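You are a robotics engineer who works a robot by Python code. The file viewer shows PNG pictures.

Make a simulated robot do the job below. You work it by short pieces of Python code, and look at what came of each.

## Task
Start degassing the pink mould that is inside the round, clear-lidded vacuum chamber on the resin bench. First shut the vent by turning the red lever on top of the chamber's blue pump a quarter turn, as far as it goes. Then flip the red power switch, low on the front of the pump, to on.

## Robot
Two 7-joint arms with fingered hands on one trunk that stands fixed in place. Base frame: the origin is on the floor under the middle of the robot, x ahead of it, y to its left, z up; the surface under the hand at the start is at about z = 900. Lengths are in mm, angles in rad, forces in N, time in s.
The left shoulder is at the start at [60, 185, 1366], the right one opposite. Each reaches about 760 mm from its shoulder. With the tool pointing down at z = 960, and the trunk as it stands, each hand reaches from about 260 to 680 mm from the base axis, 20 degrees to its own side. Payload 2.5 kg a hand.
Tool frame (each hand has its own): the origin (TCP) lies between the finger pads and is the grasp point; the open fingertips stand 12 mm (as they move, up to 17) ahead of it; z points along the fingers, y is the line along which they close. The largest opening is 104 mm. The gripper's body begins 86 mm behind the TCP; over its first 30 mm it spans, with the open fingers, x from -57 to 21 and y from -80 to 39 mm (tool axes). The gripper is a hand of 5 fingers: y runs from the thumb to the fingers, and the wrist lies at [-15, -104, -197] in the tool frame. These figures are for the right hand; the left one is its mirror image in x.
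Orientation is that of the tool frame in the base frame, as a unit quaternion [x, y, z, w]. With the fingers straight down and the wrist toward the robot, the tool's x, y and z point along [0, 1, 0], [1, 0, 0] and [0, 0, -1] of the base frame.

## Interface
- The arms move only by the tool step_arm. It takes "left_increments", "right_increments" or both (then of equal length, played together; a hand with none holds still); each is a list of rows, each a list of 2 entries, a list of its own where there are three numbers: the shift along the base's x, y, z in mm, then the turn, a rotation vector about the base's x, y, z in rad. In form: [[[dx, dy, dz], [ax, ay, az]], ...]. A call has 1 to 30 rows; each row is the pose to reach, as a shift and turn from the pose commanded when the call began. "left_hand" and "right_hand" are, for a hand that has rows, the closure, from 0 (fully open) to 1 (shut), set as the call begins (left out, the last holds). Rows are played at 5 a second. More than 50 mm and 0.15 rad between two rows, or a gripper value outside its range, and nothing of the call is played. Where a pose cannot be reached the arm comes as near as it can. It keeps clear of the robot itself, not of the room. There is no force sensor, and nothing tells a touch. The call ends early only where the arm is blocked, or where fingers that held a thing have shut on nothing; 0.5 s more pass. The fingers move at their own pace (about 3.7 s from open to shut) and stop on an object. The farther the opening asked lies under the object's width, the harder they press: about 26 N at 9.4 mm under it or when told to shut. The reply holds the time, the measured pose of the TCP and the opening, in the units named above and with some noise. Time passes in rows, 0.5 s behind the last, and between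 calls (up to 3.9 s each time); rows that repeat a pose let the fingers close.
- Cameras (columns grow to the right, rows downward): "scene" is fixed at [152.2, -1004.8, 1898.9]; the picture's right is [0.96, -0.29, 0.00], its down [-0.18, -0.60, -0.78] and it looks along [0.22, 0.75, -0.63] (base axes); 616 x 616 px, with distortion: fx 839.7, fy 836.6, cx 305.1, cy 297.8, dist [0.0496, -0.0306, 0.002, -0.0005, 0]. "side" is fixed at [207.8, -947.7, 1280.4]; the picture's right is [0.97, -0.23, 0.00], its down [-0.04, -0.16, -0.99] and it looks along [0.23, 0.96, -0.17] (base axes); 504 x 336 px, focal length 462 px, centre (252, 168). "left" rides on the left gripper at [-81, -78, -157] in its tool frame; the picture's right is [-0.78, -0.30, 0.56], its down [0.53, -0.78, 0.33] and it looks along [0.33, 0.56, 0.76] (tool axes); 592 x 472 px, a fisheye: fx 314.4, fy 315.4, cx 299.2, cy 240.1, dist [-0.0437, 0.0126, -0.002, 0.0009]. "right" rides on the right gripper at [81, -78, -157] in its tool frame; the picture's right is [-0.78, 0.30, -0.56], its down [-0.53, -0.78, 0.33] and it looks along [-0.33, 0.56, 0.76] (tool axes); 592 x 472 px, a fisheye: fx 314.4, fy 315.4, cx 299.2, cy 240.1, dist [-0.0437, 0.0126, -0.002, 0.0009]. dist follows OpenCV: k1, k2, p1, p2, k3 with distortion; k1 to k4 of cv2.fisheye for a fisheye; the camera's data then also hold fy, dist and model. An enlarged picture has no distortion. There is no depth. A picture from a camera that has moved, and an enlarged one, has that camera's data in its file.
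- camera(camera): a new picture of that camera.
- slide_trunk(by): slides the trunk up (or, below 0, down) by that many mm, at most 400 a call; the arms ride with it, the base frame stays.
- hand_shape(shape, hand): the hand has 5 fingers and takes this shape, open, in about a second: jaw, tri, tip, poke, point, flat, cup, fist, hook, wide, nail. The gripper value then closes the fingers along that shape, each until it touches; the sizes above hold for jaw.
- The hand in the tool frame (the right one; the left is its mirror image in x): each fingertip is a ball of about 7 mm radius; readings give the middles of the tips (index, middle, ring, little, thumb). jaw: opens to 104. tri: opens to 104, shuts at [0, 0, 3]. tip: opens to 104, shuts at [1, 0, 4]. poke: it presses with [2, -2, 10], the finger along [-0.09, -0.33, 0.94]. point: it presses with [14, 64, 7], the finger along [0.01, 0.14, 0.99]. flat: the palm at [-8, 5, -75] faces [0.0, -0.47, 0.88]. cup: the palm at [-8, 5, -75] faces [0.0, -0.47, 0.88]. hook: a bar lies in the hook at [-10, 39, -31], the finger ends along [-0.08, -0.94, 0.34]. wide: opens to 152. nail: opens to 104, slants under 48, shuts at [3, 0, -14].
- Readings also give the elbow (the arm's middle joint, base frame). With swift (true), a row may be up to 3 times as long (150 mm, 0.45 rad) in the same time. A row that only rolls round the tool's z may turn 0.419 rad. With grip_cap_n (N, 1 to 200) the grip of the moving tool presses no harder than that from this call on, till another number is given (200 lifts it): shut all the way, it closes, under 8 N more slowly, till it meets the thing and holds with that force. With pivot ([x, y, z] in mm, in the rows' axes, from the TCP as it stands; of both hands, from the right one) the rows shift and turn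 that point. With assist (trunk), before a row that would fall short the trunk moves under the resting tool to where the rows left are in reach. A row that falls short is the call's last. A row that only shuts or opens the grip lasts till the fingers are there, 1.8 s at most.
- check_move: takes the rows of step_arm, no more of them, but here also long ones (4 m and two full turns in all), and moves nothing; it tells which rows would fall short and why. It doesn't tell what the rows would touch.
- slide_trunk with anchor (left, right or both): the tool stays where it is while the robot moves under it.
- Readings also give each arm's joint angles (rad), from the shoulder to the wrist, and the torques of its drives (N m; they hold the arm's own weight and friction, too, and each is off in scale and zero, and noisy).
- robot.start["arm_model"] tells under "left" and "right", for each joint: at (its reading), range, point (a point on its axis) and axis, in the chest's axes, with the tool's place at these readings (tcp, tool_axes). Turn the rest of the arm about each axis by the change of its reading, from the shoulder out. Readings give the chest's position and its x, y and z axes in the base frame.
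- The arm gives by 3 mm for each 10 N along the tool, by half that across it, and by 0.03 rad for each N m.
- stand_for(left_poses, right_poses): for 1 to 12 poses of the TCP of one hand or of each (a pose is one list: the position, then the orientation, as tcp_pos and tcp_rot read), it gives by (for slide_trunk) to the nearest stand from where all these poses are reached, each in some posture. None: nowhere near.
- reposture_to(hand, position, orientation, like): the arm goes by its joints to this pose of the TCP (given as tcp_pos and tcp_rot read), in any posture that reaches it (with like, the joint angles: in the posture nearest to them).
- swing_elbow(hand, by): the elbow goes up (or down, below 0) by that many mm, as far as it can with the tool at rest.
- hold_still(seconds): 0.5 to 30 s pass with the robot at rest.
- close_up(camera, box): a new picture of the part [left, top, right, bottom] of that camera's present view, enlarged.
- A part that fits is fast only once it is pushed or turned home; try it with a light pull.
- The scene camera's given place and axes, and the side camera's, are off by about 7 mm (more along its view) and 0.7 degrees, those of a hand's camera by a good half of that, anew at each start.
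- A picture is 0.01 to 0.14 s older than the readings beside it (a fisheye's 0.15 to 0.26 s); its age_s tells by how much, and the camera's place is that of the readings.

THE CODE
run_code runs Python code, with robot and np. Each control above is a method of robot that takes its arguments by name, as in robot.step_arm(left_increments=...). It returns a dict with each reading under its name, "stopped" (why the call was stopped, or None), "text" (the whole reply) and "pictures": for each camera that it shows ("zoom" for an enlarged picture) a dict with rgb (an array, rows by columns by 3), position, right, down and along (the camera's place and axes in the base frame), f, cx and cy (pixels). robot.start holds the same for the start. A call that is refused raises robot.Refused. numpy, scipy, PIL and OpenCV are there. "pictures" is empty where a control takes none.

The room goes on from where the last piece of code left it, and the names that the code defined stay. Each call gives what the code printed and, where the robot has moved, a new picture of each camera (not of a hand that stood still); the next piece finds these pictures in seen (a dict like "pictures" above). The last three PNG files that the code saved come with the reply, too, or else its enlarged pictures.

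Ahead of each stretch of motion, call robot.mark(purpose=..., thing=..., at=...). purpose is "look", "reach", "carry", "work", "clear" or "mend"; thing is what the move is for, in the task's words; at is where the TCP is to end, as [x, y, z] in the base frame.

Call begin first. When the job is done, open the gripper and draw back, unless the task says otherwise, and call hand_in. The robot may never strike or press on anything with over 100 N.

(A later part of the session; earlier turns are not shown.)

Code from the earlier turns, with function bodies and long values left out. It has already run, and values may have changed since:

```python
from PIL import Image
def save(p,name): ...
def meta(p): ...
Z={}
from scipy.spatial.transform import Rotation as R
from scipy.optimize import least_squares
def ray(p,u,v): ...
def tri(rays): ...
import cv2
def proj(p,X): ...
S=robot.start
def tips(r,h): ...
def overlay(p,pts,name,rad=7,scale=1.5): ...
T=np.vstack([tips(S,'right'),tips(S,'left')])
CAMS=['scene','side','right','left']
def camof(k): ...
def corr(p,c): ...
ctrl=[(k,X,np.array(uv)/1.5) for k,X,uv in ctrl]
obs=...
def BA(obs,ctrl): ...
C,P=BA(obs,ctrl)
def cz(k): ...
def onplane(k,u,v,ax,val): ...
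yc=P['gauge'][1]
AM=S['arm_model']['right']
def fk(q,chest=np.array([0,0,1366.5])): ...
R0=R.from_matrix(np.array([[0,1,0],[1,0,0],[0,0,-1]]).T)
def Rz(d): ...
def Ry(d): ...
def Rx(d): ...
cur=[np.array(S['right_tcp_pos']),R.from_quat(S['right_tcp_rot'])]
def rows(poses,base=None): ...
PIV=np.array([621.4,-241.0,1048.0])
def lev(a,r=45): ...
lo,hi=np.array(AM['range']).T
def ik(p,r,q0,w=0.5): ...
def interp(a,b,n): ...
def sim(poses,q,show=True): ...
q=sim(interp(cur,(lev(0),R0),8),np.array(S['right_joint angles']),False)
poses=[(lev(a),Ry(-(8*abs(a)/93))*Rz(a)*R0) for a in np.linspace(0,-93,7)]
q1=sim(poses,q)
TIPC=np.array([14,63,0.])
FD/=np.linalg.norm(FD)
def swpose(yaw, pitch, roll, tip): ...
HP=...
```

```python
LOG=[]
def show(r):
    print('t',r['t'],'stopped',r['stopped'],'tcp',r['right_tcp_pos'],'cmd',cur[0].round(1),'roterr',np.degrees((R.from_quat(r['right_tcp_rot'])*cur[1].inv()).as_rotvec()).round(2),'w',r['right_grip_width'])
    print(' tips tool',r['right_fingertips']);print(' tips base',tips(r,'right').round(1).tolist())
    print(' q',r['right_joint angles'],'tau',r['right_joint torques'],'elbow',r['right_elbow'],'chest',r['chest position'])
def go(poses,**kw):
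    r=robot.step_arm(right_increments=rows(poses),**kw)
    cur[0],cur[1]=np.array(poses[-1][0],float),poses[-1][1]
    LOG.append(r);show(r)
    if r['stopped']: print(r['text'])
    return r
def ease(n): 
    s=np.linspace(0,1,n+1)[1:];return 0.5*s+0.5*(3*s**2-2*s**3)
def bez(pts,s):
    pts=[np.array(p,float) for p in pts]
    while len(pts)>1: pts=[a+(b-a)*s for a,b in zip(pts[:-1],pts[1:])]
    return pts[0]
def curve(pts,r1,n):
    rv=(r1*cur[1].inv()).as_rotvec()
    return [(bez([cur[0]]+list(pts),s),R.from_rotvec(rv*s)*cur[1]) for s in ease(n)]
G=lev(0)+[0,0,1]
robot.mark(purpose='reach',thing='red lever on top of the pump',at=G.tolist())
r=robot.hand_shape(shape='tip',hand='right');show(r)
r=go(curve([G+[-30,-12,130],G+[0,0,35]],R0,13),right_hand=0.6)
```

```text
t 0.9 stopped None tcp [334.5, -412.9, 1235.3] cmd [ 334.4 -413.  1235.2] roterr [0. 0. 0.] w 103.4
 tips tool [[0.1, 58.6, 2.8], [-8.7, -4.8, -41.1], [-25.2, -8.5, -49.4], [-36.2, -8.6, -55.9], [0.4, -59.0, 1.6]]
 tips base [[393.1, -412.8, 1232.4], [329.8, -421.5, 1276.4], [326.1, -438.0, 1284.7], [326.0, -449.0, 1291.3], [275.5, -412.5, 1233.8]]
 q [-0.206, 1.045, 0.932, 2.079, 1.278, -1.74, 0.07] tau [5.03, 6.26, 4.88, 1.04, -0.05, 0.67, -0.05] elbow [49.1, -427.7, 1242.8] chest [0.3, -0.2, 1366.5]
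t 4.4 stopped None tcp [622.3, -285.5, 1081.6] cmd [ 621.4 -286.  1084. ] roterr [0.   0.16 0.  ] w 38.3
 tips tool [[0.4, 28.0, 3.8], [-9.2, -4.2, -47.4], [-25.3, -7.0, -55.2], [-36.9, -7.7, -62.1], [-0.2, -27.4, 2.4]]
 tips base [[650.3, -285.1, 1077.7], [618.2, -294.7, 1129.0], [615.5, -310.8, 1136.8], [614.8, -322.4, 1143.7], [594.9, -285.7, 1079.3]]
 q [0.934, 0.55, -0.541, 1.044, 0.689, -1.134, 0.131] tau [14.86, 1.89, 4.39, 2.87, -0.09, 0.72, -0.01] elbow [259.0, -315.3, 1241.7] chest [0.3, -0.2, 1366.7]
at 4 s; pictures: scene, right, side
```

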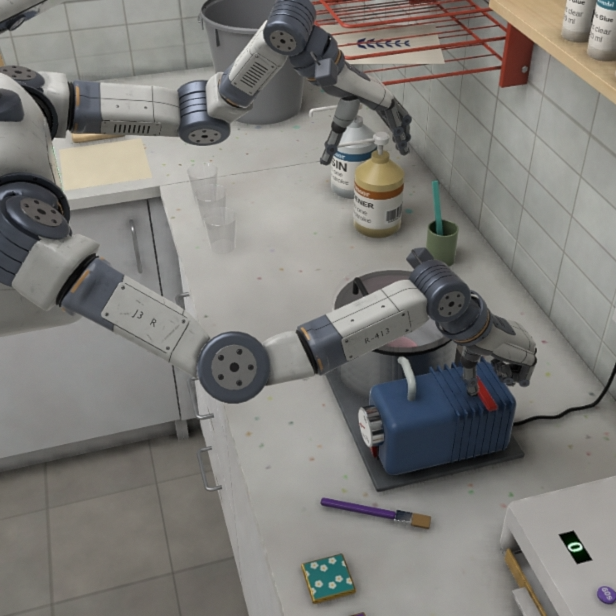

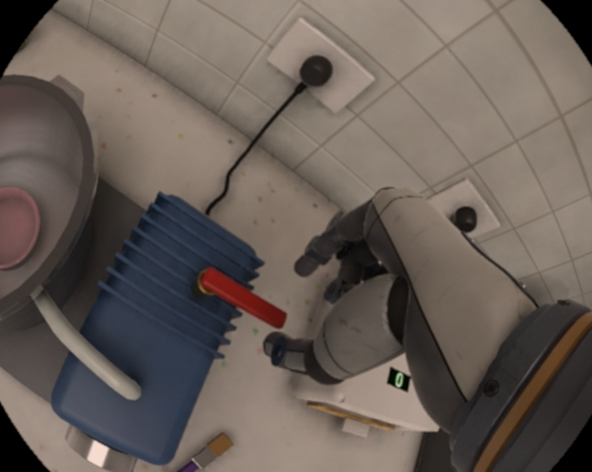

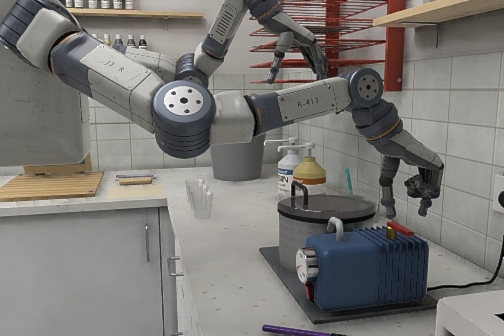

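```python
r=LOG[-1];T1=tips(r,'right')
rr=robot.close_up(camera='right',box=[150,190,340,380]);Z['right_1']=rr['pictures']['zoom'];print(rr['text'][:600])
Z['side_1']=robot.close_up(camera='side',box=[360,185,450,245])['pictures']['zoom']
def ov(k,balls,pts,scale=1.5):
    p=cz(k);im=cv2.resize(p['rgb'],None,fx=scale,fy=scale,interpolation=cv2.INTER_CUBIC)
    for X,rad in [(b,7) for b in balls]+[(b,.4) for b in pts]:
        uv=proj(p,X); z=(np.array(X)-np.array(p['position']))@np.array(p['along'])
        cv2.circle(im,tuple(int(round(a*scale)) for a in uv),max(2,int(rad*p['f']/z*scale)),(0,255,0),1)
    Image.fromarray(im).save(k+'.png')
for k in ['right_1','side_1']: ov(k,T1[[0,4]],list(P.values()))
```

```text
2.66 times; it has an f, cx and cy of its own
at 4 s; pictures: right_1.png, side_1.png
```

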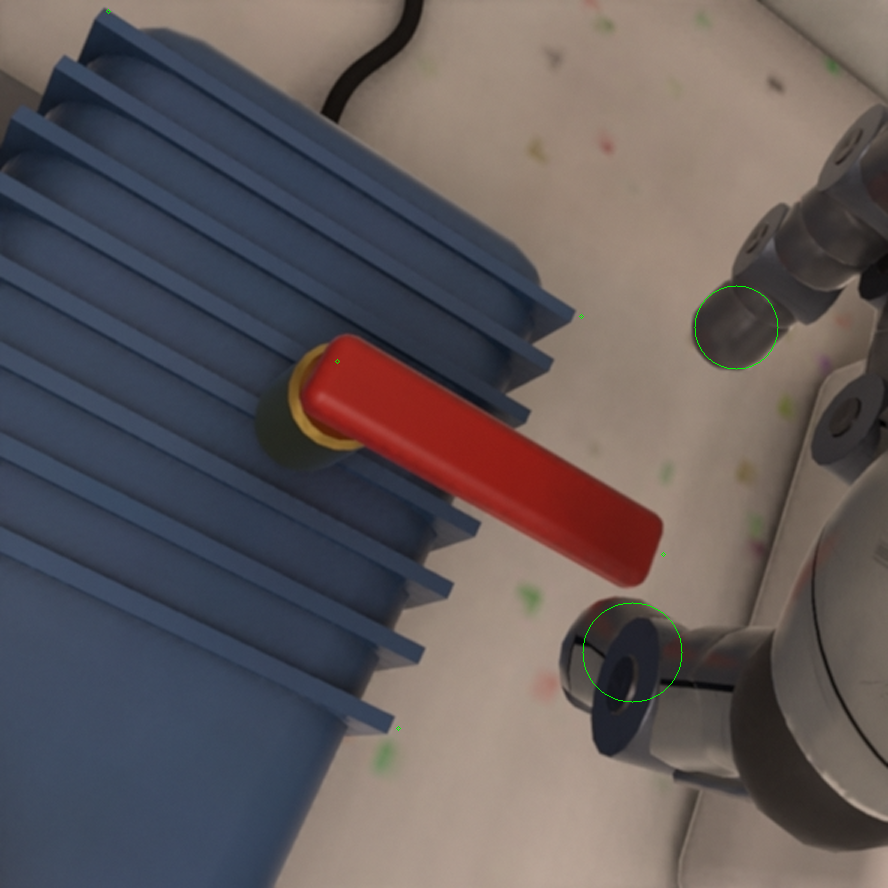

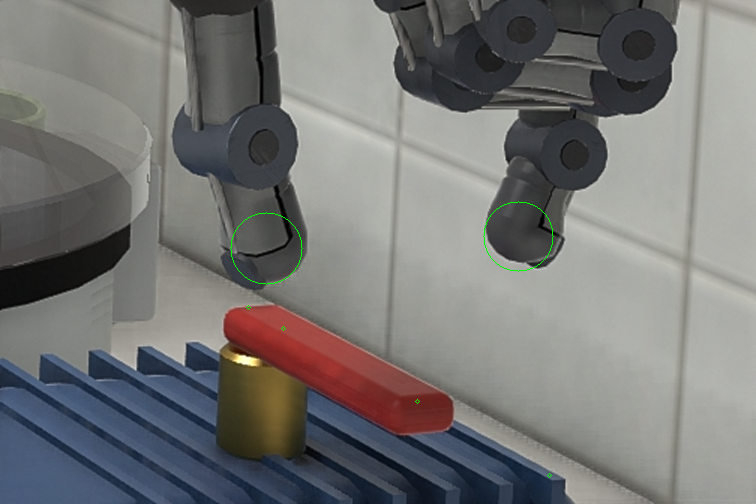

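```python
s=lambda u,v:(u/1.5,v/1.5)
obs['tip'].update(right_1=s(653,551),side_1=s(424,400));obs['tip'].pop('side')
obs['root'].update(right_1=s(329,362),side_1=s(252,308));obs['root'].pop('side')
obs['f1r'].update(right_1=s(391,725));obs['f8r'].update(right_1=s(572,318),side_1=s(559,480));obs['f8r'].pop('side');obs['f8l'].update(right_1=s(102,13))
ctrl+=[('right_1',T1[0],np.array(s(735,328))),('side_1',T1[0],np.array(s(521,230))),('side_1',T1[4],np.array(s(268,247)))]
C,P=BA(obs,ctrl)
for c in C: print(c,np.degrees(C[c][:3]).round(2),C[c][3:].round(1))
for n in P: print(n,P[n].round(1))
print(Z['right_1']['position'],seen['right']['position'],S['pictures']['right']['position'])
```

```text
rms 0.6074762691860899 1.6867246500717104
scene [-0.08 -0.68  0.2 ] [ 2.1 -1.7 -3. ]
side [-0.39 -0.05  0.37] [-5.4 -6.6  6.7]
right [ 0.21 -0.26 -0.33] [ 1.9 -3.6  2.3]
left [-0.14  0.19  0.05] [-0.5  1.1 -0.6]
tip [ 620.9 -299.1 1049.4]
root [ 621.5 -234.5 1049.7]
f1r [ 582.3 -277.  1022.7]
f1l [ 582.7 -173.6 1023.1]
f8r [ 666.5 -277.2 1022.5]
f8l [ 666.4 -174.  1023.7]
matfr [ 464.5 -281.7  906.9]
hose [ 531.3 -225.4 1020.8]
gauge [ 460.6 -226.9  981.5]
[ 542.6 -204.3 1238.9] [ 542.6 -204.3 1238.9] [ 255.9 -333.  1391.3]
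at 4 s; pictures: none, as the robot has not moved
```

```python
PIV=np.array([621.3,-240.7,1050.0])
G=lev(0)
robot.mark(purpose='reach',thing='red lever on top of the pump',at=G.tolist())
r=go(curve([G],R0,4),right_hand=0.72)
r=go([(G,R0)],right_hand=1.0,grip_cap_n=8)
Z['side_2']=robot.close_up(camera='side',box=[360,195,450,255])['pictures']['zoom']
Z['right_2']=robot.close_up(camera='right',box=[170,210,350,390])['pictures']['zoom']
for k in ['right_2','side_2']: ov(k,tips(r,'right')[[0,4]],list(P.values()))
```

```text
t 5.7 stopped None tcp [620.5, -285.2, 1046.7] cmd [ 621.3 -285.7 1050. ] roterr [0.   0.16 0.  ] w 27.5
 tips tool [[0.2, 20.9, 3.9], [-8.4, -3.1, -46.8], [-25.0, -7.3, -55.7], [-36.9, -7.7, -62.1], [0.0, -24.6, 2.7]]
 tips base [[641.4, -285.0, 1042.7], [617.5, -293.6, 1093.5], [613.4, -310.2, 1102.4], [613.0, -322.1, 1108.8], [595.9, -285.2, 1044.1]]
 q [0.894, 0.525, -0.545, 0.981, 0.679, -1.045, 0.108] tau [15.15, 1.96, 4.13, 3.14, -0.15, 0.75, 0.03] elbow [254.8, -312.7, 1229.0] chest [0.4, -0.2, 1366.7]
t 7.4 stopped None tcp [620.0, -285.6, 1046.3] cmd [ 621.3 -285.7 1050. ] roterr [-0.08  0.08 -0.16] w 10.5
 tips tool [[0.7, 10.4, 4.9], [-8.3, -4.2, -52.9], [-24.2, -6.7, -61.0], [-36.5, -6.6, -66.3], [0.2, -13.3, 2.5]]
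 tips base [[630.4, -284.9, 1041.4], [615.9, -293.8, 1099.2], [613.3, -309.7, 1107.3], [613.4, -322.0, 1112.7], [606.7, -285.4, 1043.8]]
 q [0.89, 0.527, -0.545, 0.983, 0.679, -1.044, 0.11] tau [16.92, 1.61, 4.45, 2.85, -0.07, 1.01, 0.02] elbow [255.6, -310.1, 1225.9] chest [0.1, -0.3, 1366.7]
at 7 s; pictures: scene, right, side, right_2.png, side_2.png
```

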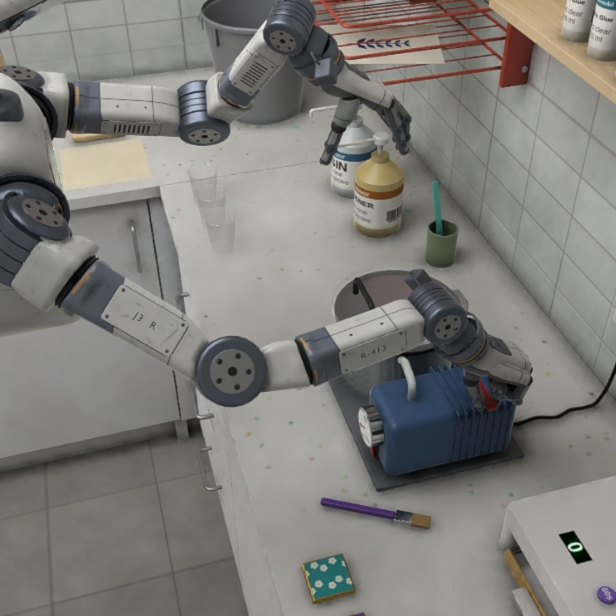

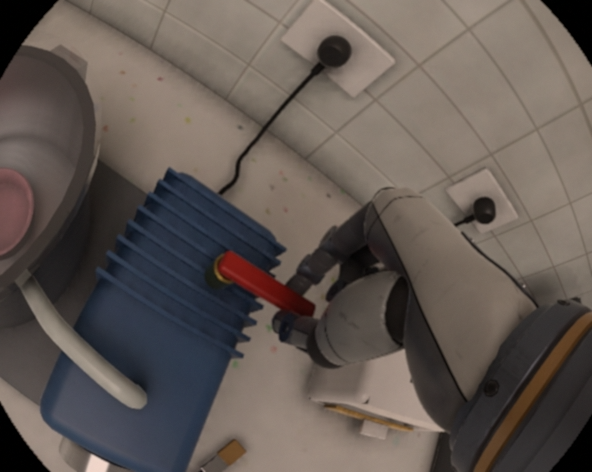

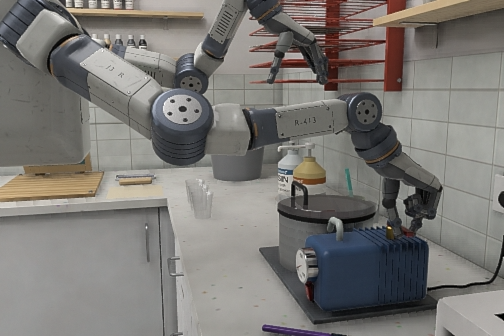

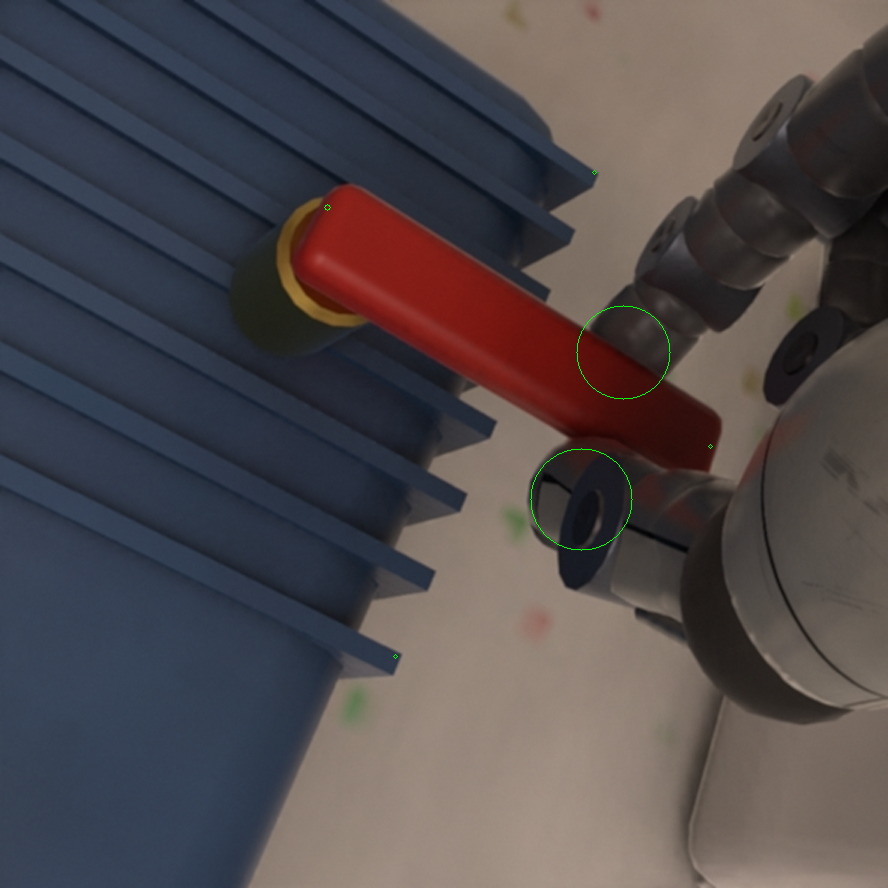

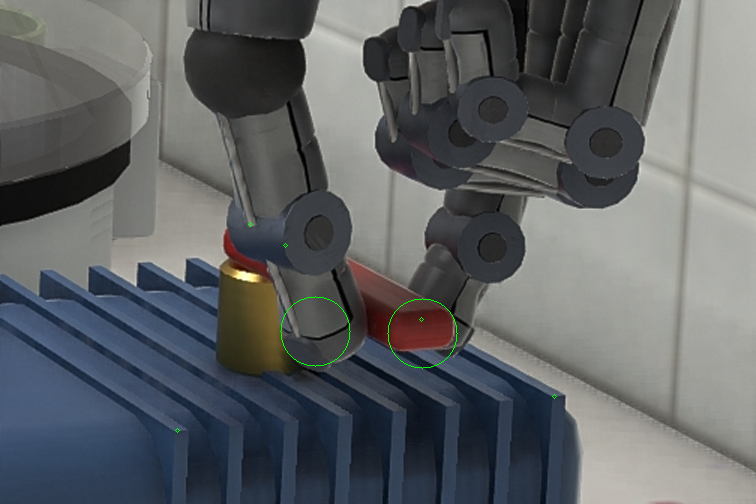

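```python
PIV=np.array([621.3,-240.7,1052.0])
def lp(a): return (lev(a),Rz(a)*R0)
robot.mark(purpose='work',thing='red lever on top of the pump',at=lev(-90).tolist())
r=go([lp(-2),lp(-4.5),lp(-7)])
def looklever(n):
    Z['side_%d'%n]=robot.close_up(camera='side',box=[345,195,435,255])['pictures']['zoom']
    Z['right_%d'%n]=robot.close_up(camera='right',box=[170,210,350,390])['pictures']['zoom']
    for k in ['right_%d'%n,'side_%d'%n]: ov(k,tips(LOG[-1],'right')[[0,4]],list(P.values()))
looklever(3)
```

```text
t 8.3 stopped None tcp [615.8, -285.4, 1048.4] cmd [ 615.8 -285.4 1052. ] roterr [ 0.    0.   -0.06] w 9.9
 tips tool [[0.4, 12.2, 3.4], [-7.9, -2.7, -58.5], [-25.2, -4.2, -66.6], [-37.4, -6.2, -71.4], [-0.3, -11.9, 3.3]]
 tips base [[628.0, -286.5, 1045.0], [612.1, -292.9, 1106.9], [608.5, -309.9, 1115.0], [605.1, -321.8, 1119.8], [604.0, -284.2, 1045.1]]
 q [0.859, 0.531, -0.546, 1.066, 0.567, -1.093, 0.304] tau [17.53, 2.13, 5.22, 3.36, -0.26, 0.51, 0.05] elbow [252.9, -312.9, 1223.4] chest [0.4, 0.5, 1367.8]
at 8 s; pictures: scene, right, side, right_3.png, side_3.png
```

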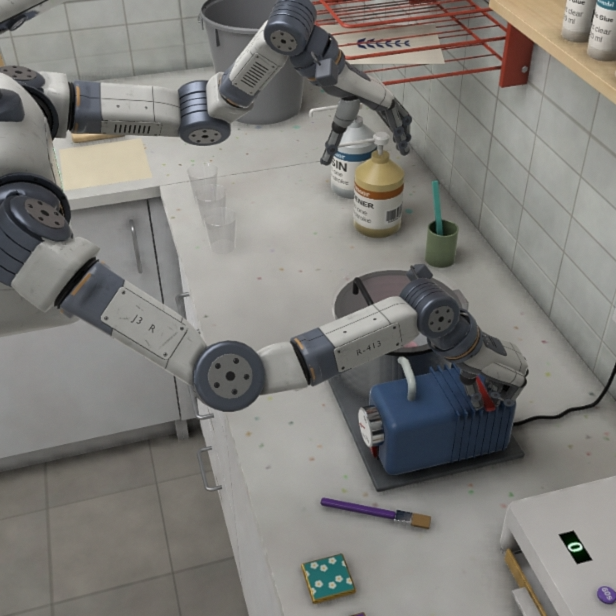

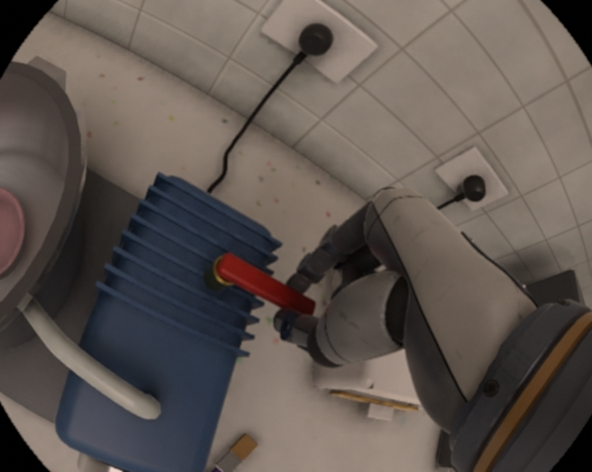

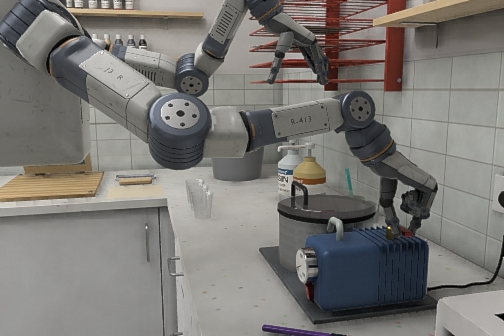

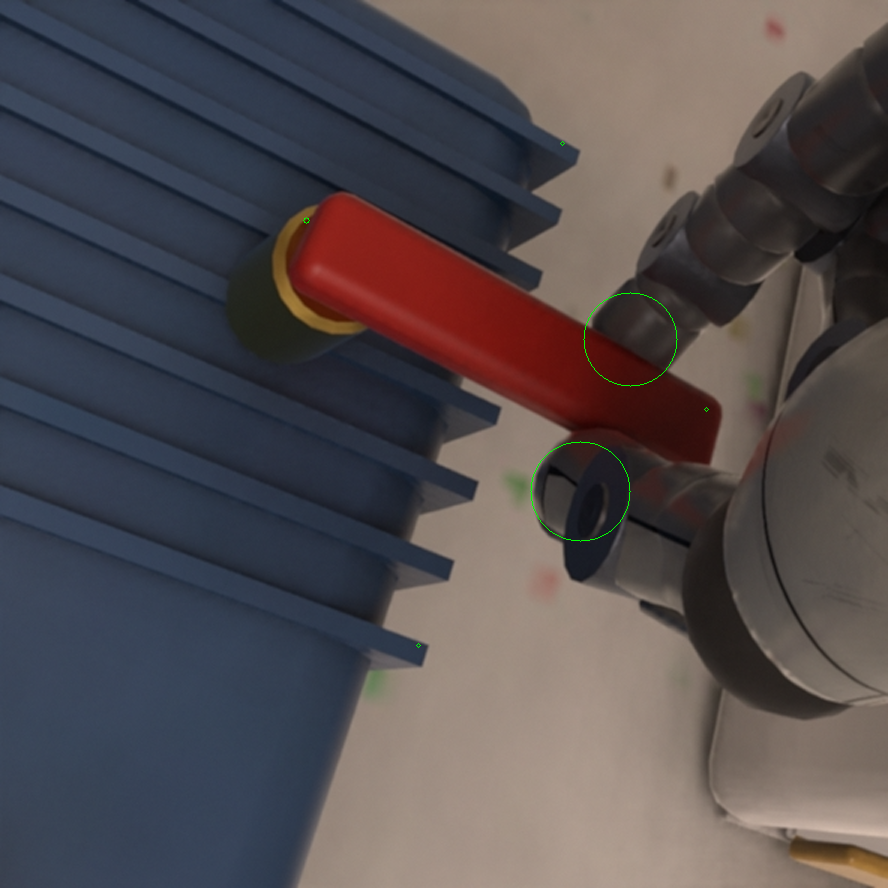

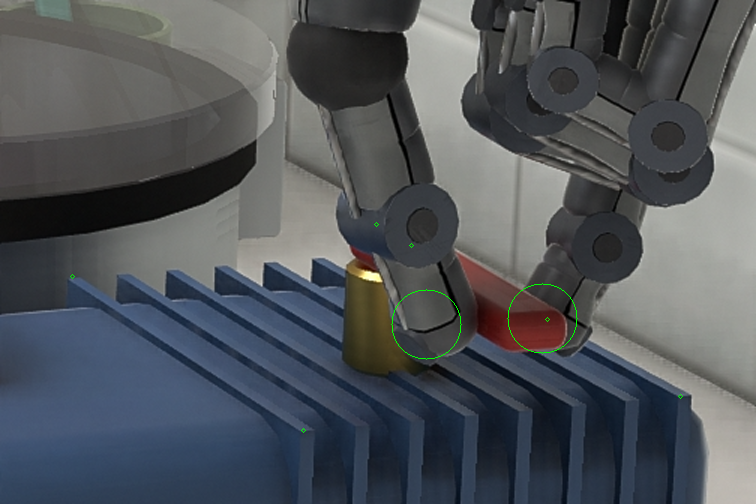

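```python
def lp(a): return (lev(a),Ry(-8*max(0,abs(a)-15)/78)*Rz(a)*R0)
r=go([lp(-10.5),lp(-15)])
ti=tips(r,'right')[0]
lag=(Rz(-15).inv().apply(ti-lev(-15)))[0]
print('index lag',lag)
if lag<14.5 and not r['stopped'] and abs(r['right_joint torques'][5]-0.75)<1.2:
    r=go([lp(a) for a in -15-75*ease(13)])
looklever(4)
```

```text
t 9.1 stopped None tcp [610.8, -284.7, 1049.1] cmd [ 609.7 -284.2 1052. ] roterr [ 0.07 -0.09 -0.11] w 9.8
 tips tool [[0.4, 12.2, 3.4], [-7.9, -2.7, -58.5], [-25.2, -4.2, -66.6], [-37.4, -6.2, -71.4], [-0.3, -11.9, 3.3]]
 tips base [[622.7, -287.5, 1045.7], [606.0, -291.7, 1107.6], [600.1, -308.0, 1115.7], [594.9, -319.3, 1120.4], [599.2, -281.9, 1045.8]]
 q [0.829, 0.522, -0.546, 1.136, 0.449, -1.162, 0.504] tau [16.68, 1.13, 5.25, 3.48, -0.2, 0.5, 0.05] elbow [246.8, -309.8, 1219.0] chest [0.3, 0.3, 1367.8]
index lag 13.450725993612927
t 12.1 stopped None tcp [576.0, -241.3, 1047.8] cmd [ 576.3 -240.7 1052. ] roterr [-0.21 -0.1  -0.36] w 9.8
 tips tool [[0.4, 12.2, 3.4], [-7.9, -2.7, -58.5], [-25.2, -4.2, -66.6], [-37.4, -6.2, -71.4], [-0.3, -11.9, 3.3]]
 tips base [[576.8, -253.5, 1044.5], [560.3, -238.3, 1104.7], [542.0, -236.7, 1110.4], [529.3, -234.6, 1113.4], [576.2, -229.4, 1044.4]]
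 q [0.918, 0.117, -0.494, 0.922, -0.211, -1.789, 1.801] tau [19.23, -1.25, 1.5, 4.29, -0.72, 0.47, 0.17] elbow [284.2, -209.9, 1215.7] chest [0.5, -0.5, 1366.3]
at 12 s; pictures: scene, right, side, right_4.png, side_4.png
```

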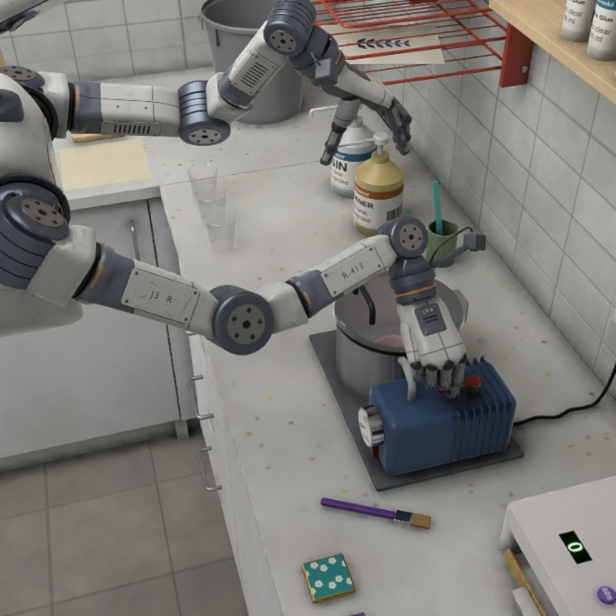

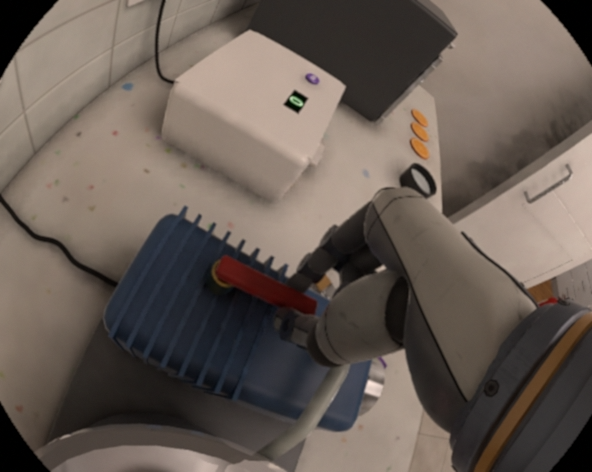

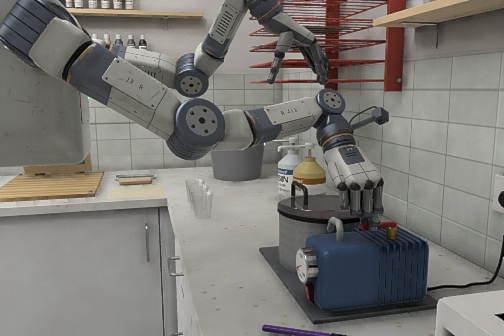

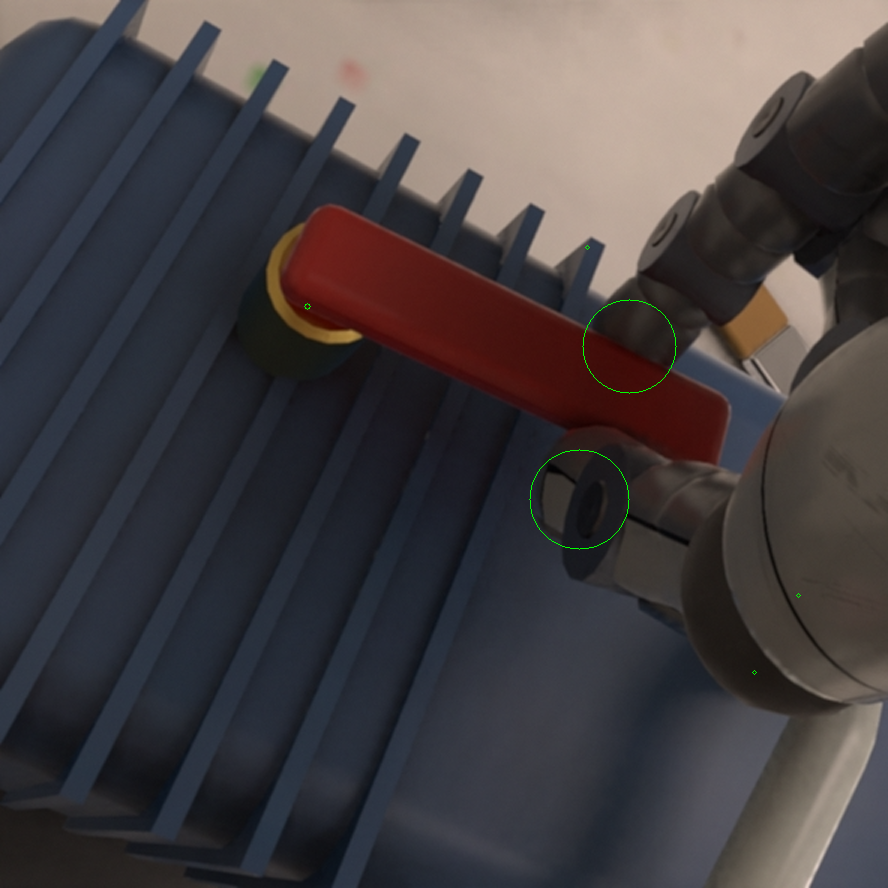

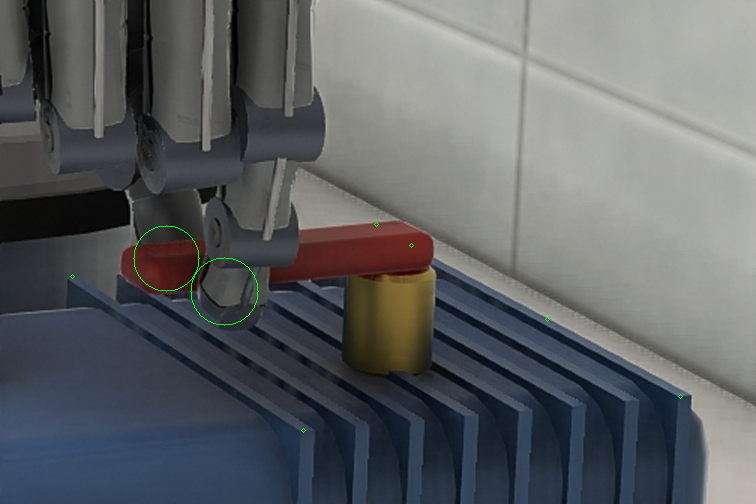

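```python
def ang(k,a,b,z):
    A=onplane(k,*s(*a),2,z);B=onplane(k,*s(*b),2,z);d=B-A;return round(np.degrees(np.arctan2(d[1],d[0]))%360,2),A.round(1),B.round(1)
print('now',ang('right_4',(350,211),(715,391),1049),ang('right_4',(213,25),(598,241),1023))
print('start',ang('right_1',(365,341),(652,511),1049),ang('right_1',(572,318),(391,725),1023))
print('pinch',ang('right_2',(365,189),(712,408),1049),ang('right_2',(595,181),(397,664),1023))
print('-7',ang('right_3',(360,197),(712,396),1049),ang('right_3',(577,160),(425,656),1023))
```

```text
now (np.float64(181.78), array([ 622.1, -249.5, 1049. ]), array([ 563.5, -251.3, 1049. ])) (np.float64(179.38), array([ 652.8, -279.7, 1023. ]), array([ 581.1, -278.9, 1023. ]))
start (np.float64(269.76), array([ 627.6, -237.8, 1049. ]), array([ 627.4, -296.2, 1049. ])) (np.float64(180.06), array([ 665.5, -276.8, 1023. ]), array([ 582.5, -276.9, 1023. ]))
pinch (np.float64(269.6), array([ 626.8, -237.9, 1049. ]), array([ 626.4, -297.9, 1049. ])) (np.float64(179.95), array([ 664.8, -277.8, 1023. ]), array([ 581.4, -277.7, 1023. ]))
-7 (np.float64(265.68), array([ 627.9, -240.1, 1049. ]), array([ 623.4, -299.9, 1049. ])) (np.float64(178.56), array([ 664.5, -280.5, 1023. ]), array([ 581.2, -278.4, 1023. ]))
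at 12 s; pictures: none, as the robot has not moved
```

```python
robot.mark(purpose='work',thing='red lever on top of the pump',at=lev(-95.5).tolist())
r=go([lp(-93),lp(-95.5)])
looklever(5)
```

```text
t 12.7 stopped None tcp [575.9, -239.1, 1047.8] cmd [ 576.5 -236.4 1052. ] roterr [-0.52 -0.22 -0.06] w 10.4
 tips tool [[0.6, 13.4, 4.4], [-7.9, -2.7, -58.5], [-25.2, -4.2, -66.6], [-37.4, -6.2, -71.4], [-0.3, -11.0, 1.5]]
 tips base [[575.9, -252.5, 1043.5], [559.8, -235.1, 1104.5], [541.7, -231.9, 1110.0], [529.2, -228.7, 1112.9], [576.9, -228.1, 1046.3]]
 q [0.953, 0.082, -0.473, 0.84, -0.23, -1.799, 1.883] tau [19.48, -2.71, 1.09, 4.0, -0.22, 0.44, 0.07] elbow [289.7, -200.3, 1226.8] chest [0.5, -0.8, 1366.3]
at 13 s; pictures: scene, right, side, right_5.png, side_5.png
```

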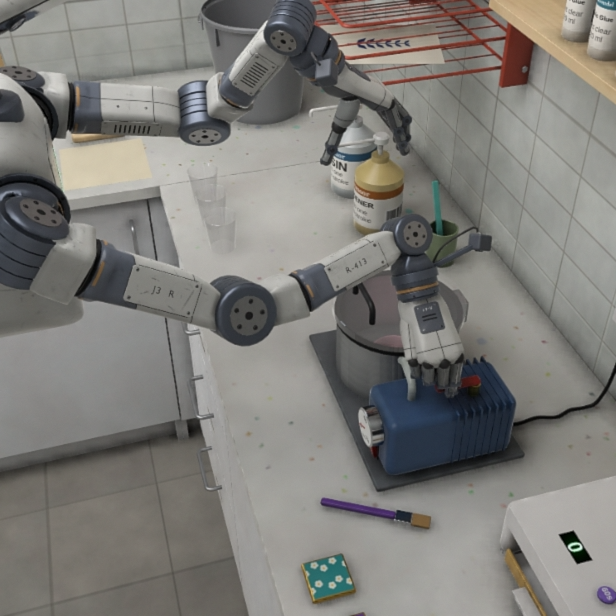

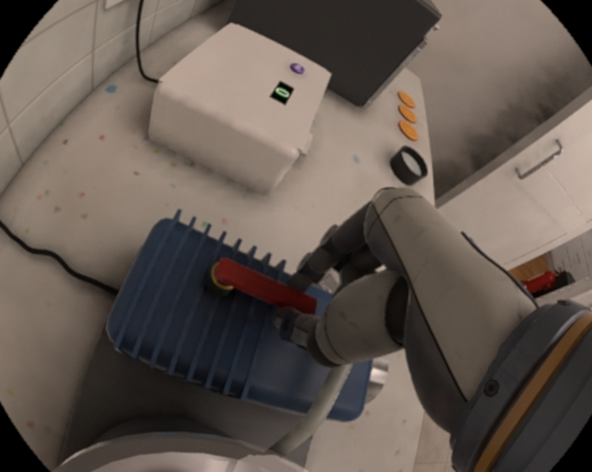

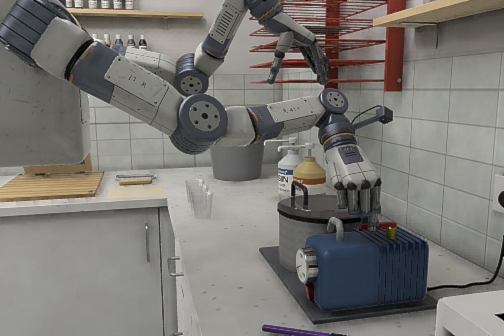

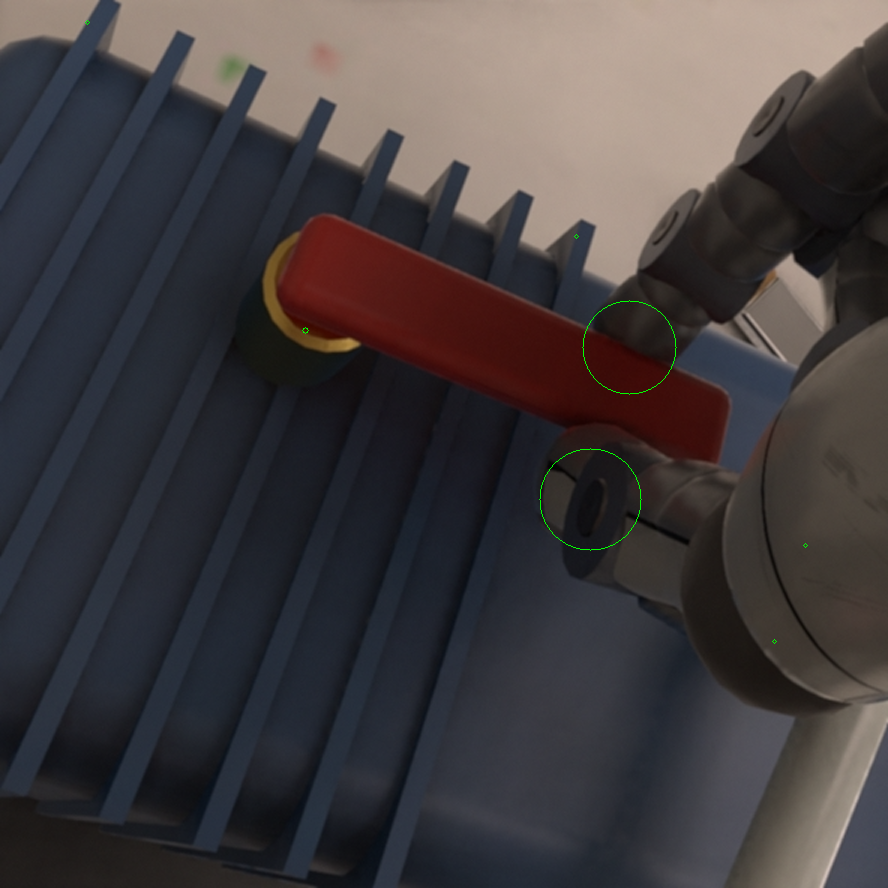

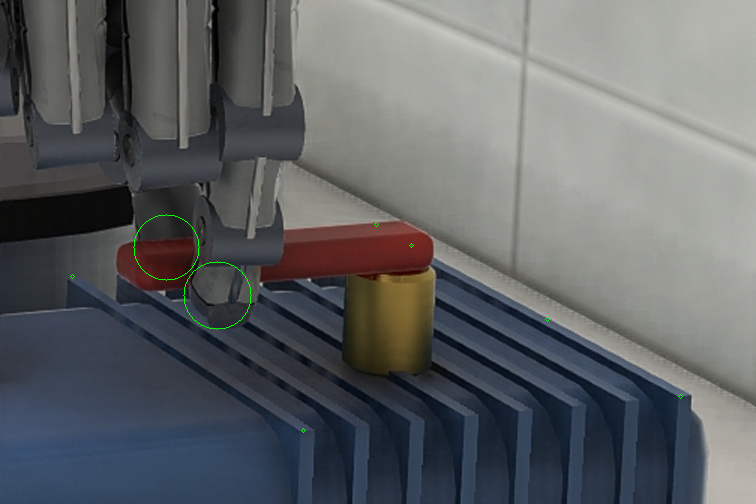

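```python
print('now',ang('right_5',(345,219),(715,386),1049),ang('right_5',(186,35),(589,223),1023))
SW=np.array([470.5,-226.8,938.0])
for ypr in [(25,20,35),(20,20,35),(15,20,35),(25,15,40),(15,15,45)]:
    ps=swpose(*ypr,[469,-227,938]);print(ypr,ps[0].round(),{k:(ps[0]+ps[1].apply(v)).round().tolist() for k,v in HP.items()}, 'turn',np.degrees((ps[1]*cur[1].inv()).magnitude()).round())
    path=interp(cur,ps,14);qq=sim(path[:-1],np.array(LOG[-1]['right_joint angles']),False);qq=sim(path[-1:],qq);sim([(ps[0]+[-45,-10,20],ps[1])],qq)
print('chamber rim',[onplane('scene_full',*uv,2,1035).round() for uv in [(334,315),(400,352),(466,310),(400,271)]])
print('mat',[onplane('scene_full',*uv,2,906).round() for uv in [(309,335),(378,490)]])
```

```text
now (np.float64(178.33), array([ 621.9, -251.3, 1049. ]), array([ 563.3, -249.6, 1049. ])) (np.float64(178.72), array([ 652.8, -281.8, 1023. ]), array([ 580.9, -280.2, 1023. ]))
(25, 20, 35) [ 444. -173.  964.] {'lfMCP': [355.0, -212.0, 937.0], 'lfPIP': [383.0, -178.0, 939.0], 'rfPIP': [398.0, -187.0, 948.0], 'palm': [307.0, -177.0, 987.0], 'cam': [335.0, -227.0, 1114.0], 'wrist': [246.0, -189.0, 1066.0], 'ring': [291.0, -192.0, 1035.0], 'thumb': [422.0, -169.0, 981.0]} turn 67.0
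[ 444. -173.  964.] [-0.32  0.24 -0.18  1.84 -0.29 -0.58  2.5 ] 0.0 elb [  -5. -245. 1111.] wr [ 246. -189. 1067.]
[ 399. -183.  984.] [-0.51  0.27 -0.13  2.03 -0.27 -0.58  2.49] 0.0 elb [ -50. -254. 1129.] wr [ 201. -199. 1087.]
(20, 20, 35) [ 449. -172.  964.] {'lfMCP': [357.0, -203.0, 937.0], 'lfPIP': [388.0, -170.0, 939.0], 'rfPIP': [402.0, -181.0, 948.0], 'palm': [312.0, -163.0, 987.0], 'cam': [335.0, -215.0, 1114.0], 'wrist': [250.0, -170.0, 1066.0], 'ring': [295.0, -177.0, 1035.0], 'thumb': [427.0, -165.0, 981.0]} turn 67.0
[ 449. -172.  964.] [-0.3   0.2  -0.22  1.83 -0.45 -0.64  2.66] 0.0 elb [   0. -234. 1107.] wr [ 250. -170. 1067.]
[ 404. -182.  984.] [-0.48  0.23 -0.18  2.02 -0.45 -0.65  2.65] 0.0 elb [ -45. -244. 1124.] wr [ 205. -180. 1087.]
(15, 20, 35) [ 454. -170.  964.] {'lfMCP': [359.0, -193.0, 937.0], 'lfPIP': [393.0, -163.0, 939.0], 'rfPIP': [406.0, -176.0, 948.0], 'palm': [318.0, -150.0, 987.0], 'cam': [337.0, -203.0, 1114.0], 'wrist': [256.0, -151.0, 1066.0], 'ring': [300.0, -162.0, 1035.0], 'thumb': [433.0, -161.0, 981.0]} turn 68.0
[ 454. -170.  964.] [-0.26  0.18 -0.28  1.81 -0.59 -0.73  2.82] 0.0 elb [   9. -228. 1104.] wr [ 256. -151. 1067.]
[ 409. -180.  984.] [-0.44  0.22 -0.25  2.01 -0.59 -0.75  2.81] 0.0 elb [ -36. -239. 1119.] wr [ 211. -161. 1087.]
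(25, 15, 40) [ 444. -176.  969.] {'lfMCP': [356.0, -209.0, 934.0], 'lfPIP': [384.0, -176.0, 941.0], 'rfPIP': [399.0, -187.0, 949.0], 'palm': [306.0, -178.0, 986.0], 'cam': [327.0, -243.0, 1107.0], 'wrist': [242.0, -198.0, 1060.0], 'ring': [288.0, -198.0, 1031.0], 'thumb': [421.0, -172.0, 985.0]} turn 73.0
[ 444. -176.  969.] [-0.35  0.2  -0.12  1.83 -0.18 -0.47  2.47] 0.0 elb [ -12. -237. 1111.] wr [ 241. -197. 1060.]
[ 399. -186.  989.] [-0.53  0.23 -0.07  2.01 -0.16 -0.48  2.46] 0.0 elb [ -57. -245. 1130.] wr [ 196. -207. 1080.]
(15, 15, 45) [ 455. -175.  973.] {'lfMCP': [361.0, -187.0, 939.0], 'lfPIP': [396.0, -160.0, 948.0], 'rfPIP': [408.0, -175.0, 955.0], 'palm': [320.0, -152.0, 995.0], 'cam': [330.0, -228.0, 1110.0], 'wrist': [254.0, -164.0, 1070.0], 'ring': [299.0, -171.0, 1039.0], 'thumb': [434.0, -168.0, 991.0]} turn 76.0
[ 455. -175.  973.] [-0.3   0.11 -0.17  1.83 -0.44 -0.63  2.78] 0.0 elb [  -0. -211. 1104.] wr [ 254. -164. 1071.]
[ 410. -185.  993.] [-0.48  0.14 -0.14  2.03 -0.42 -0.65  2.77] 0.0 elb [ -46. -220. 1120.] wr [ 209. -174. 1091.]
chamber rim [array([ 477.,  -27., 1035.]), array([ 546., -139., 1035.]), array([ 684.,  -77., 1035.]), array([ 620.,   51., 1035.])]
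mat [array([466.,  78., 906.]), array([ 466., -280.,  906.])]
at 13 s; pictures: none, as the robot has not moved
```

```python
YPR=(18,14,40)
RS=swpose(*YPR,[0,0,0])[1];F=RS.apply(FD)
PRE=swpose(*YPR,np.array([463.5,-226.8,939.5])-np.array([32,3,-6]))
print(PRE[0],F)
def dbox(p,lo_,hi_): return np.linalg.norm(np.maximum(np.maximum(np.array(lo_)-p,p-np.array(hi_)),0))
def clear(p):
    d={'pump':dbox(p,[481,-277,900],[682,-174,1024]),'gauge':dbox(p,[458,-260,949],[482,-194,1015]),'hose':dbox(p,[525,-233,1000],[560,-130,1058]),'lever':dbox(p,[562,-248,1042],[629,-233,1051]),
    'handle':dbox(p,[495,-110,1030],[540,10,1085]),'bench':p[2]-908,
    'chamber':np.hypot(max(np.hypot(p[0]-580,p[1]+50)-112,0),max(p[2]-1050,0))}
    k=min(d,key=d.get);return d[k],k
SP={'idx':((0,30,3),8),'idx2':((0,59,3),8),'th':((0,-30,3),9),'lfMCP':((-46,20,-85),14),'lfPIP':((-45,25,-40),11),'lftip':((-37,-8,-56),9),'rfPIP':((-30,30,-33),11),'mfPIP':((-10,30,-30),11),'palm':((-45,-50,-120),18),'cam':((81,-78,-170),32),'wrist':((-15,-104,-197),48),'ring':((-15,-71,-153),42)}
def chk(poses):
    for p,r in poses:
        m=min(((clear(p+r.apply(v))[0]-rad,n,clear(p+r.apply(v))[1]) for n,(v,rad) in SP.items()));print(np.round(p),round(m[0]),m[1:])
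p0=lev(-92);r0=lp(-94)[1]
rv=(RS*r0.inv()).as_rotvec()
cp=[p0,p0+[0,0,95],np.array([425,-205,1165.]),np.array([385,-178,1040.]),PRE[0]]
def ss(x): x=np.clip(x,0,1);return 0.4*x+0.6*(3*x*x-2*x**3)
PATH=[(bez(cp,u),R.from_rotvec(rv*ss((u-.08)/.92))*r0) for u in ease(18)]
chk(PATH)
print(robot.check_move(right_increments=rows(PATH))['text'])
print(max((b[1]*a[1].inv()).magnitude() for a,b in zip(PATH,PATH[1:])))
```

```text
[ 412.45920635 -176.31842368  976.19477434] [ 0.92280607  0.29983787 -0.2419219 ]
[ 575. -239. 1064.] 9 ('th', 'hose')
[ 572. -238. 1077.] 13 ('th', 'hose')
[ 565. -236. 1091.] 22 ('th', 'hose')
[ 554. -234. 1103.] 35 ('th', 'hose')
[ 539. -230. 1113.] 46 ('th', 'hose')
[ 522. -225. 1119.] 50 ('idx', 'hose')
[ 502. -220. 1121.] 53 ('idx', 'hose')
[ 481. -214. 1118.] 58 ('idx', 'hose')
[ 462. -207. 1110.] 58 ('idx2', 'pump')
[ 444. -201. 1098.] 50 ('idx2', 'gauge')
[ 429. -195. 1083.] 37 ('idx2', 'gauge')
[ 418. -190. 1065.] 30 ('idx2', 'gauge')
[ 410. -185. 1046.] 31 ('idx2', 'gauge')
[ 406. -182. 1028.] 33 ('idx2', 'gauge')
[ 405. -179. 1011.] 32 ('idx2', 'gauge')
[ 407. -178.  996.] 29 ('idx2', 'gauge')
[ 409. -177.  985.] 23 ('lfPIP', 'bench')
[ 412. -176.  976.] 14 ('lfPIP', 'bench')
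every row is in reach
right fingertips at the last pose, as now bent (base frame): [[419.0, -185.0, 966.0], [356.0, -194.0, 980.0], [343.0, -187.0, 969.0], [333.0, -181.0, 962.0], [412.0, -167.0, 981.0]]
0.12769726731542444
at 13 s; pictures: scene, side
```

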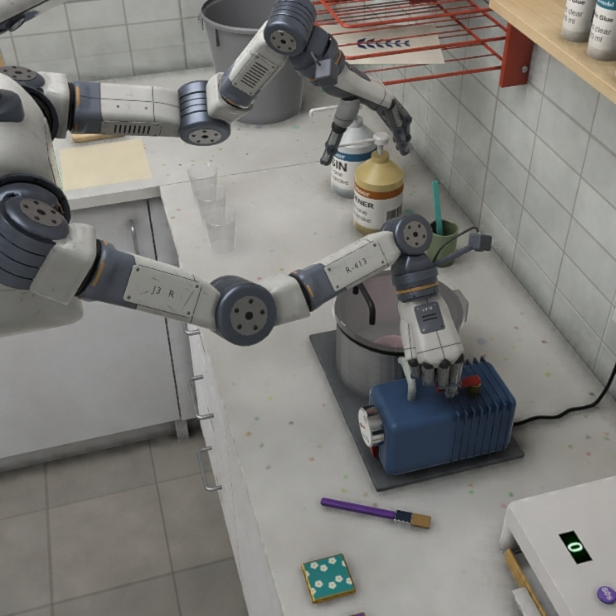

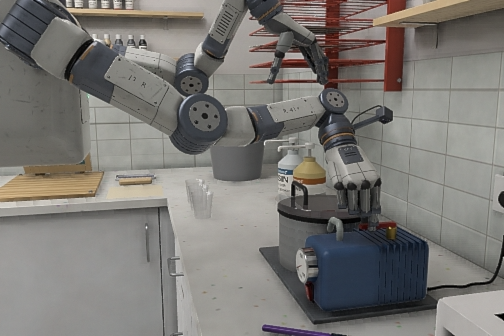

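```python
PRE=swpose(*YPR,[424,-231,960])
cp=[p0,p0+[0,0,90],np.array([430,-205,1150.]),np.array([392,-180,1050.]),PRE[0]]
PATH=[(bez(cp,u),R.from_rotvec(rv*ss((u-.08)/.92))*r0) for u in ease(17)]
assert min(clear(p+r.apply(v))[0]-rad for p,r in PATH for v,rad in SP.values())>6
robot.mark(purpose='clear',thing='red lever on top of the pump',at=p0.tolist())
r=go([(p0,r0)],right_hand=0.7)
assert r['right_grip_width']>20
robot.mark(purpose='reach',thing='red power switch on the front of the pump',at=swpose(*YPR,[463.5,-226.8,939])[0].tolist())
r=go(PATH)
assert not r['stopped']
r=robot.hand_shape(shape='point',hand='right');LOG.append(r);show(r)
```

```text
t 13.4 stopped None tcp [576.1, -240.0, 1050.2] cmd [ 576.3 -239.1 1052. ] roterr [-0.15 -0.04 -0.26] w 16.8
 tips tool [[1.5, 17.1, 4.7], [-7.9, -2.7, -58.5], [-25.2, -4.2, -66.6], [-37.4, -6.2, -71.4], [-0.2, -15.3, 2.7]]
 tips base [[577.0, -257.2, 1045.6], [560.2, -236.5, 1107.0], [542.1, -233.7, 1112.6], [529.5, -230.8, 1115.6], [577.4, -224.7, 1047.6]]
 q [0.949, 0.091, -0.475, 0.859, -0.222, -1.798, 1.855] tau [16.62, -0.35, 1.05, 2.6, -0.58, 0.01, -0.08] elbow [289.3, -203.0, 1222.1] chest [0.2, -0.0, 1366.4]
Traceback (most recent call last):
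  File "code19", line 8, in <module>
    assert r['right_grip_width']>20
           ^^^^^^^^^^^^^^^^^^^^^^^^
AssertionError
at 13 s; pictures: scene, right, side
```

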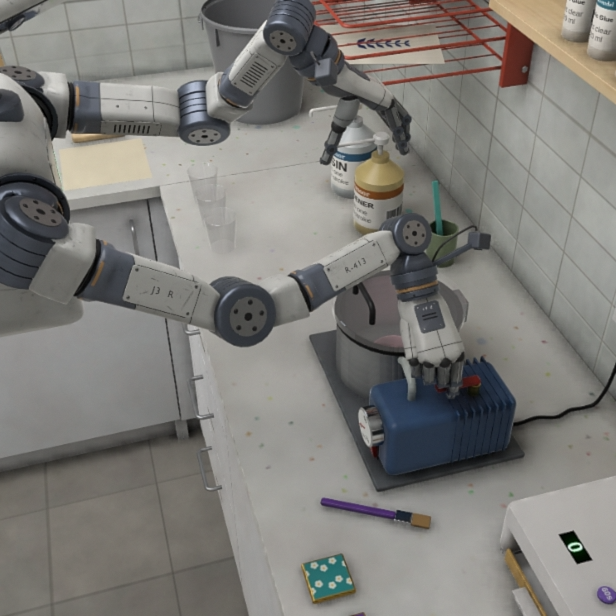

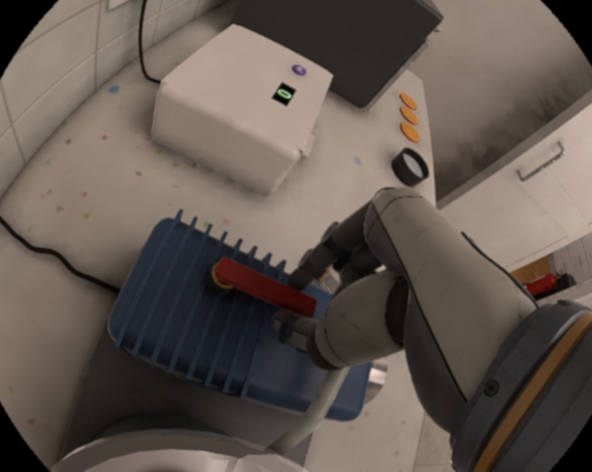

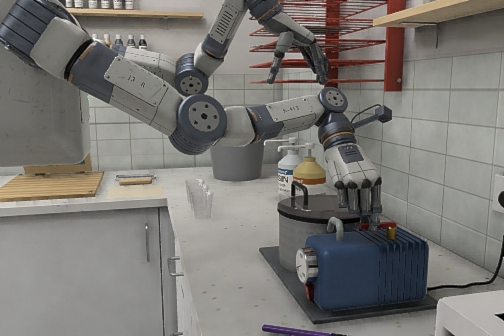

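```python
robot.mark(purpose='reach',thing='red power switch on the front of the pump',at=swpose(*YPR,[463.5,-226.8,939])[0].tolist())
r=go(PATH,right_hand=0.7,grip_cap_n=200)
assert not r['stopped']
r=robot.hand_shape(shape='point',hand='right');LOG.append(r);show(r)
Z['scene_6']=robot.close_up(camera='scene',box=[420,350,520,450])['pictures']['zoom']
Z['side_6']=robot.close_up(camera='side',box=[225,240,345,320])['pictures']['zoom']
Z['right_6']=robot.close_up(camera='right',box=[230,140,380,290])['pictures']['zoom']
for k in ['scene_6','side_6','right_6']: ov(k,tips(r,'right')[[0,4]],list(P.values())+[SW])
```

```text
t 17.3 stopped None tcp [404.2, -177.4, 987.2] cmd [ 405.  -177.5  990.7] roterr [-0.17 -0.12 -0.38] w 33.2
 tips tool [[-0.5, 23.4, 3.9], [-9.2, -3.9, -46.6], [-24.7, -6.8, -54.8], [-35.9, -9.2, -61.8], [0.3, -22.6, 2.1]]
 tips base [[412.5, -192.6, 971.0], [357.9, -188.3, 990.3], [344.0, -181.0, 982.0], [333.0, -175.9, 976.3], [401.4, -160.2, 1001.8]]
 q [-0.517, 0.091, -0.106, 1.995, -0.456, -0.513, 2.66] tau [2.71, 0.03, 0.08, 4.07, -0.32, 0.69, -0.16] elbow [-56.1, -210.6, 1123.6] chest [0.6, 0.3, 1366.0]
t 18.9 stopped None tcp [404.0, -177.4, 987.1] cmd [ 405.  -177.5  990.7] roterr [-0.14  0.06 -0.41] w 0.1
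 tips tool [[13.3, 63.3, -1.4], [-10.5, -8.1, -52.5], [-25.0, -10.8, -58.2], [-36.7, -9.3, -60.1], [18.0, 32.7, -26.5]]
 tips base [[421.2, -231.5, 956.0], [351.0, -186.9, 993.1], [339.8, -179.3, 985.0], [334.0, -174.7, 975.6], [393.9, -221.9, 983.5]]
 q [-0.517, 0.093, -0.108, 1.997, -0.456, -0.518, 2.658] tau [1.8, 0.64, 0.17, 3.7, -0.32, 0.8, -0.17] elbow [-56.1, -210.6, 1123.6] chest [0.5, 0.2, 1366.0]
at 19 s; pictures: scene, right, side, scene_6.png, side_6.png, right_6.png
```

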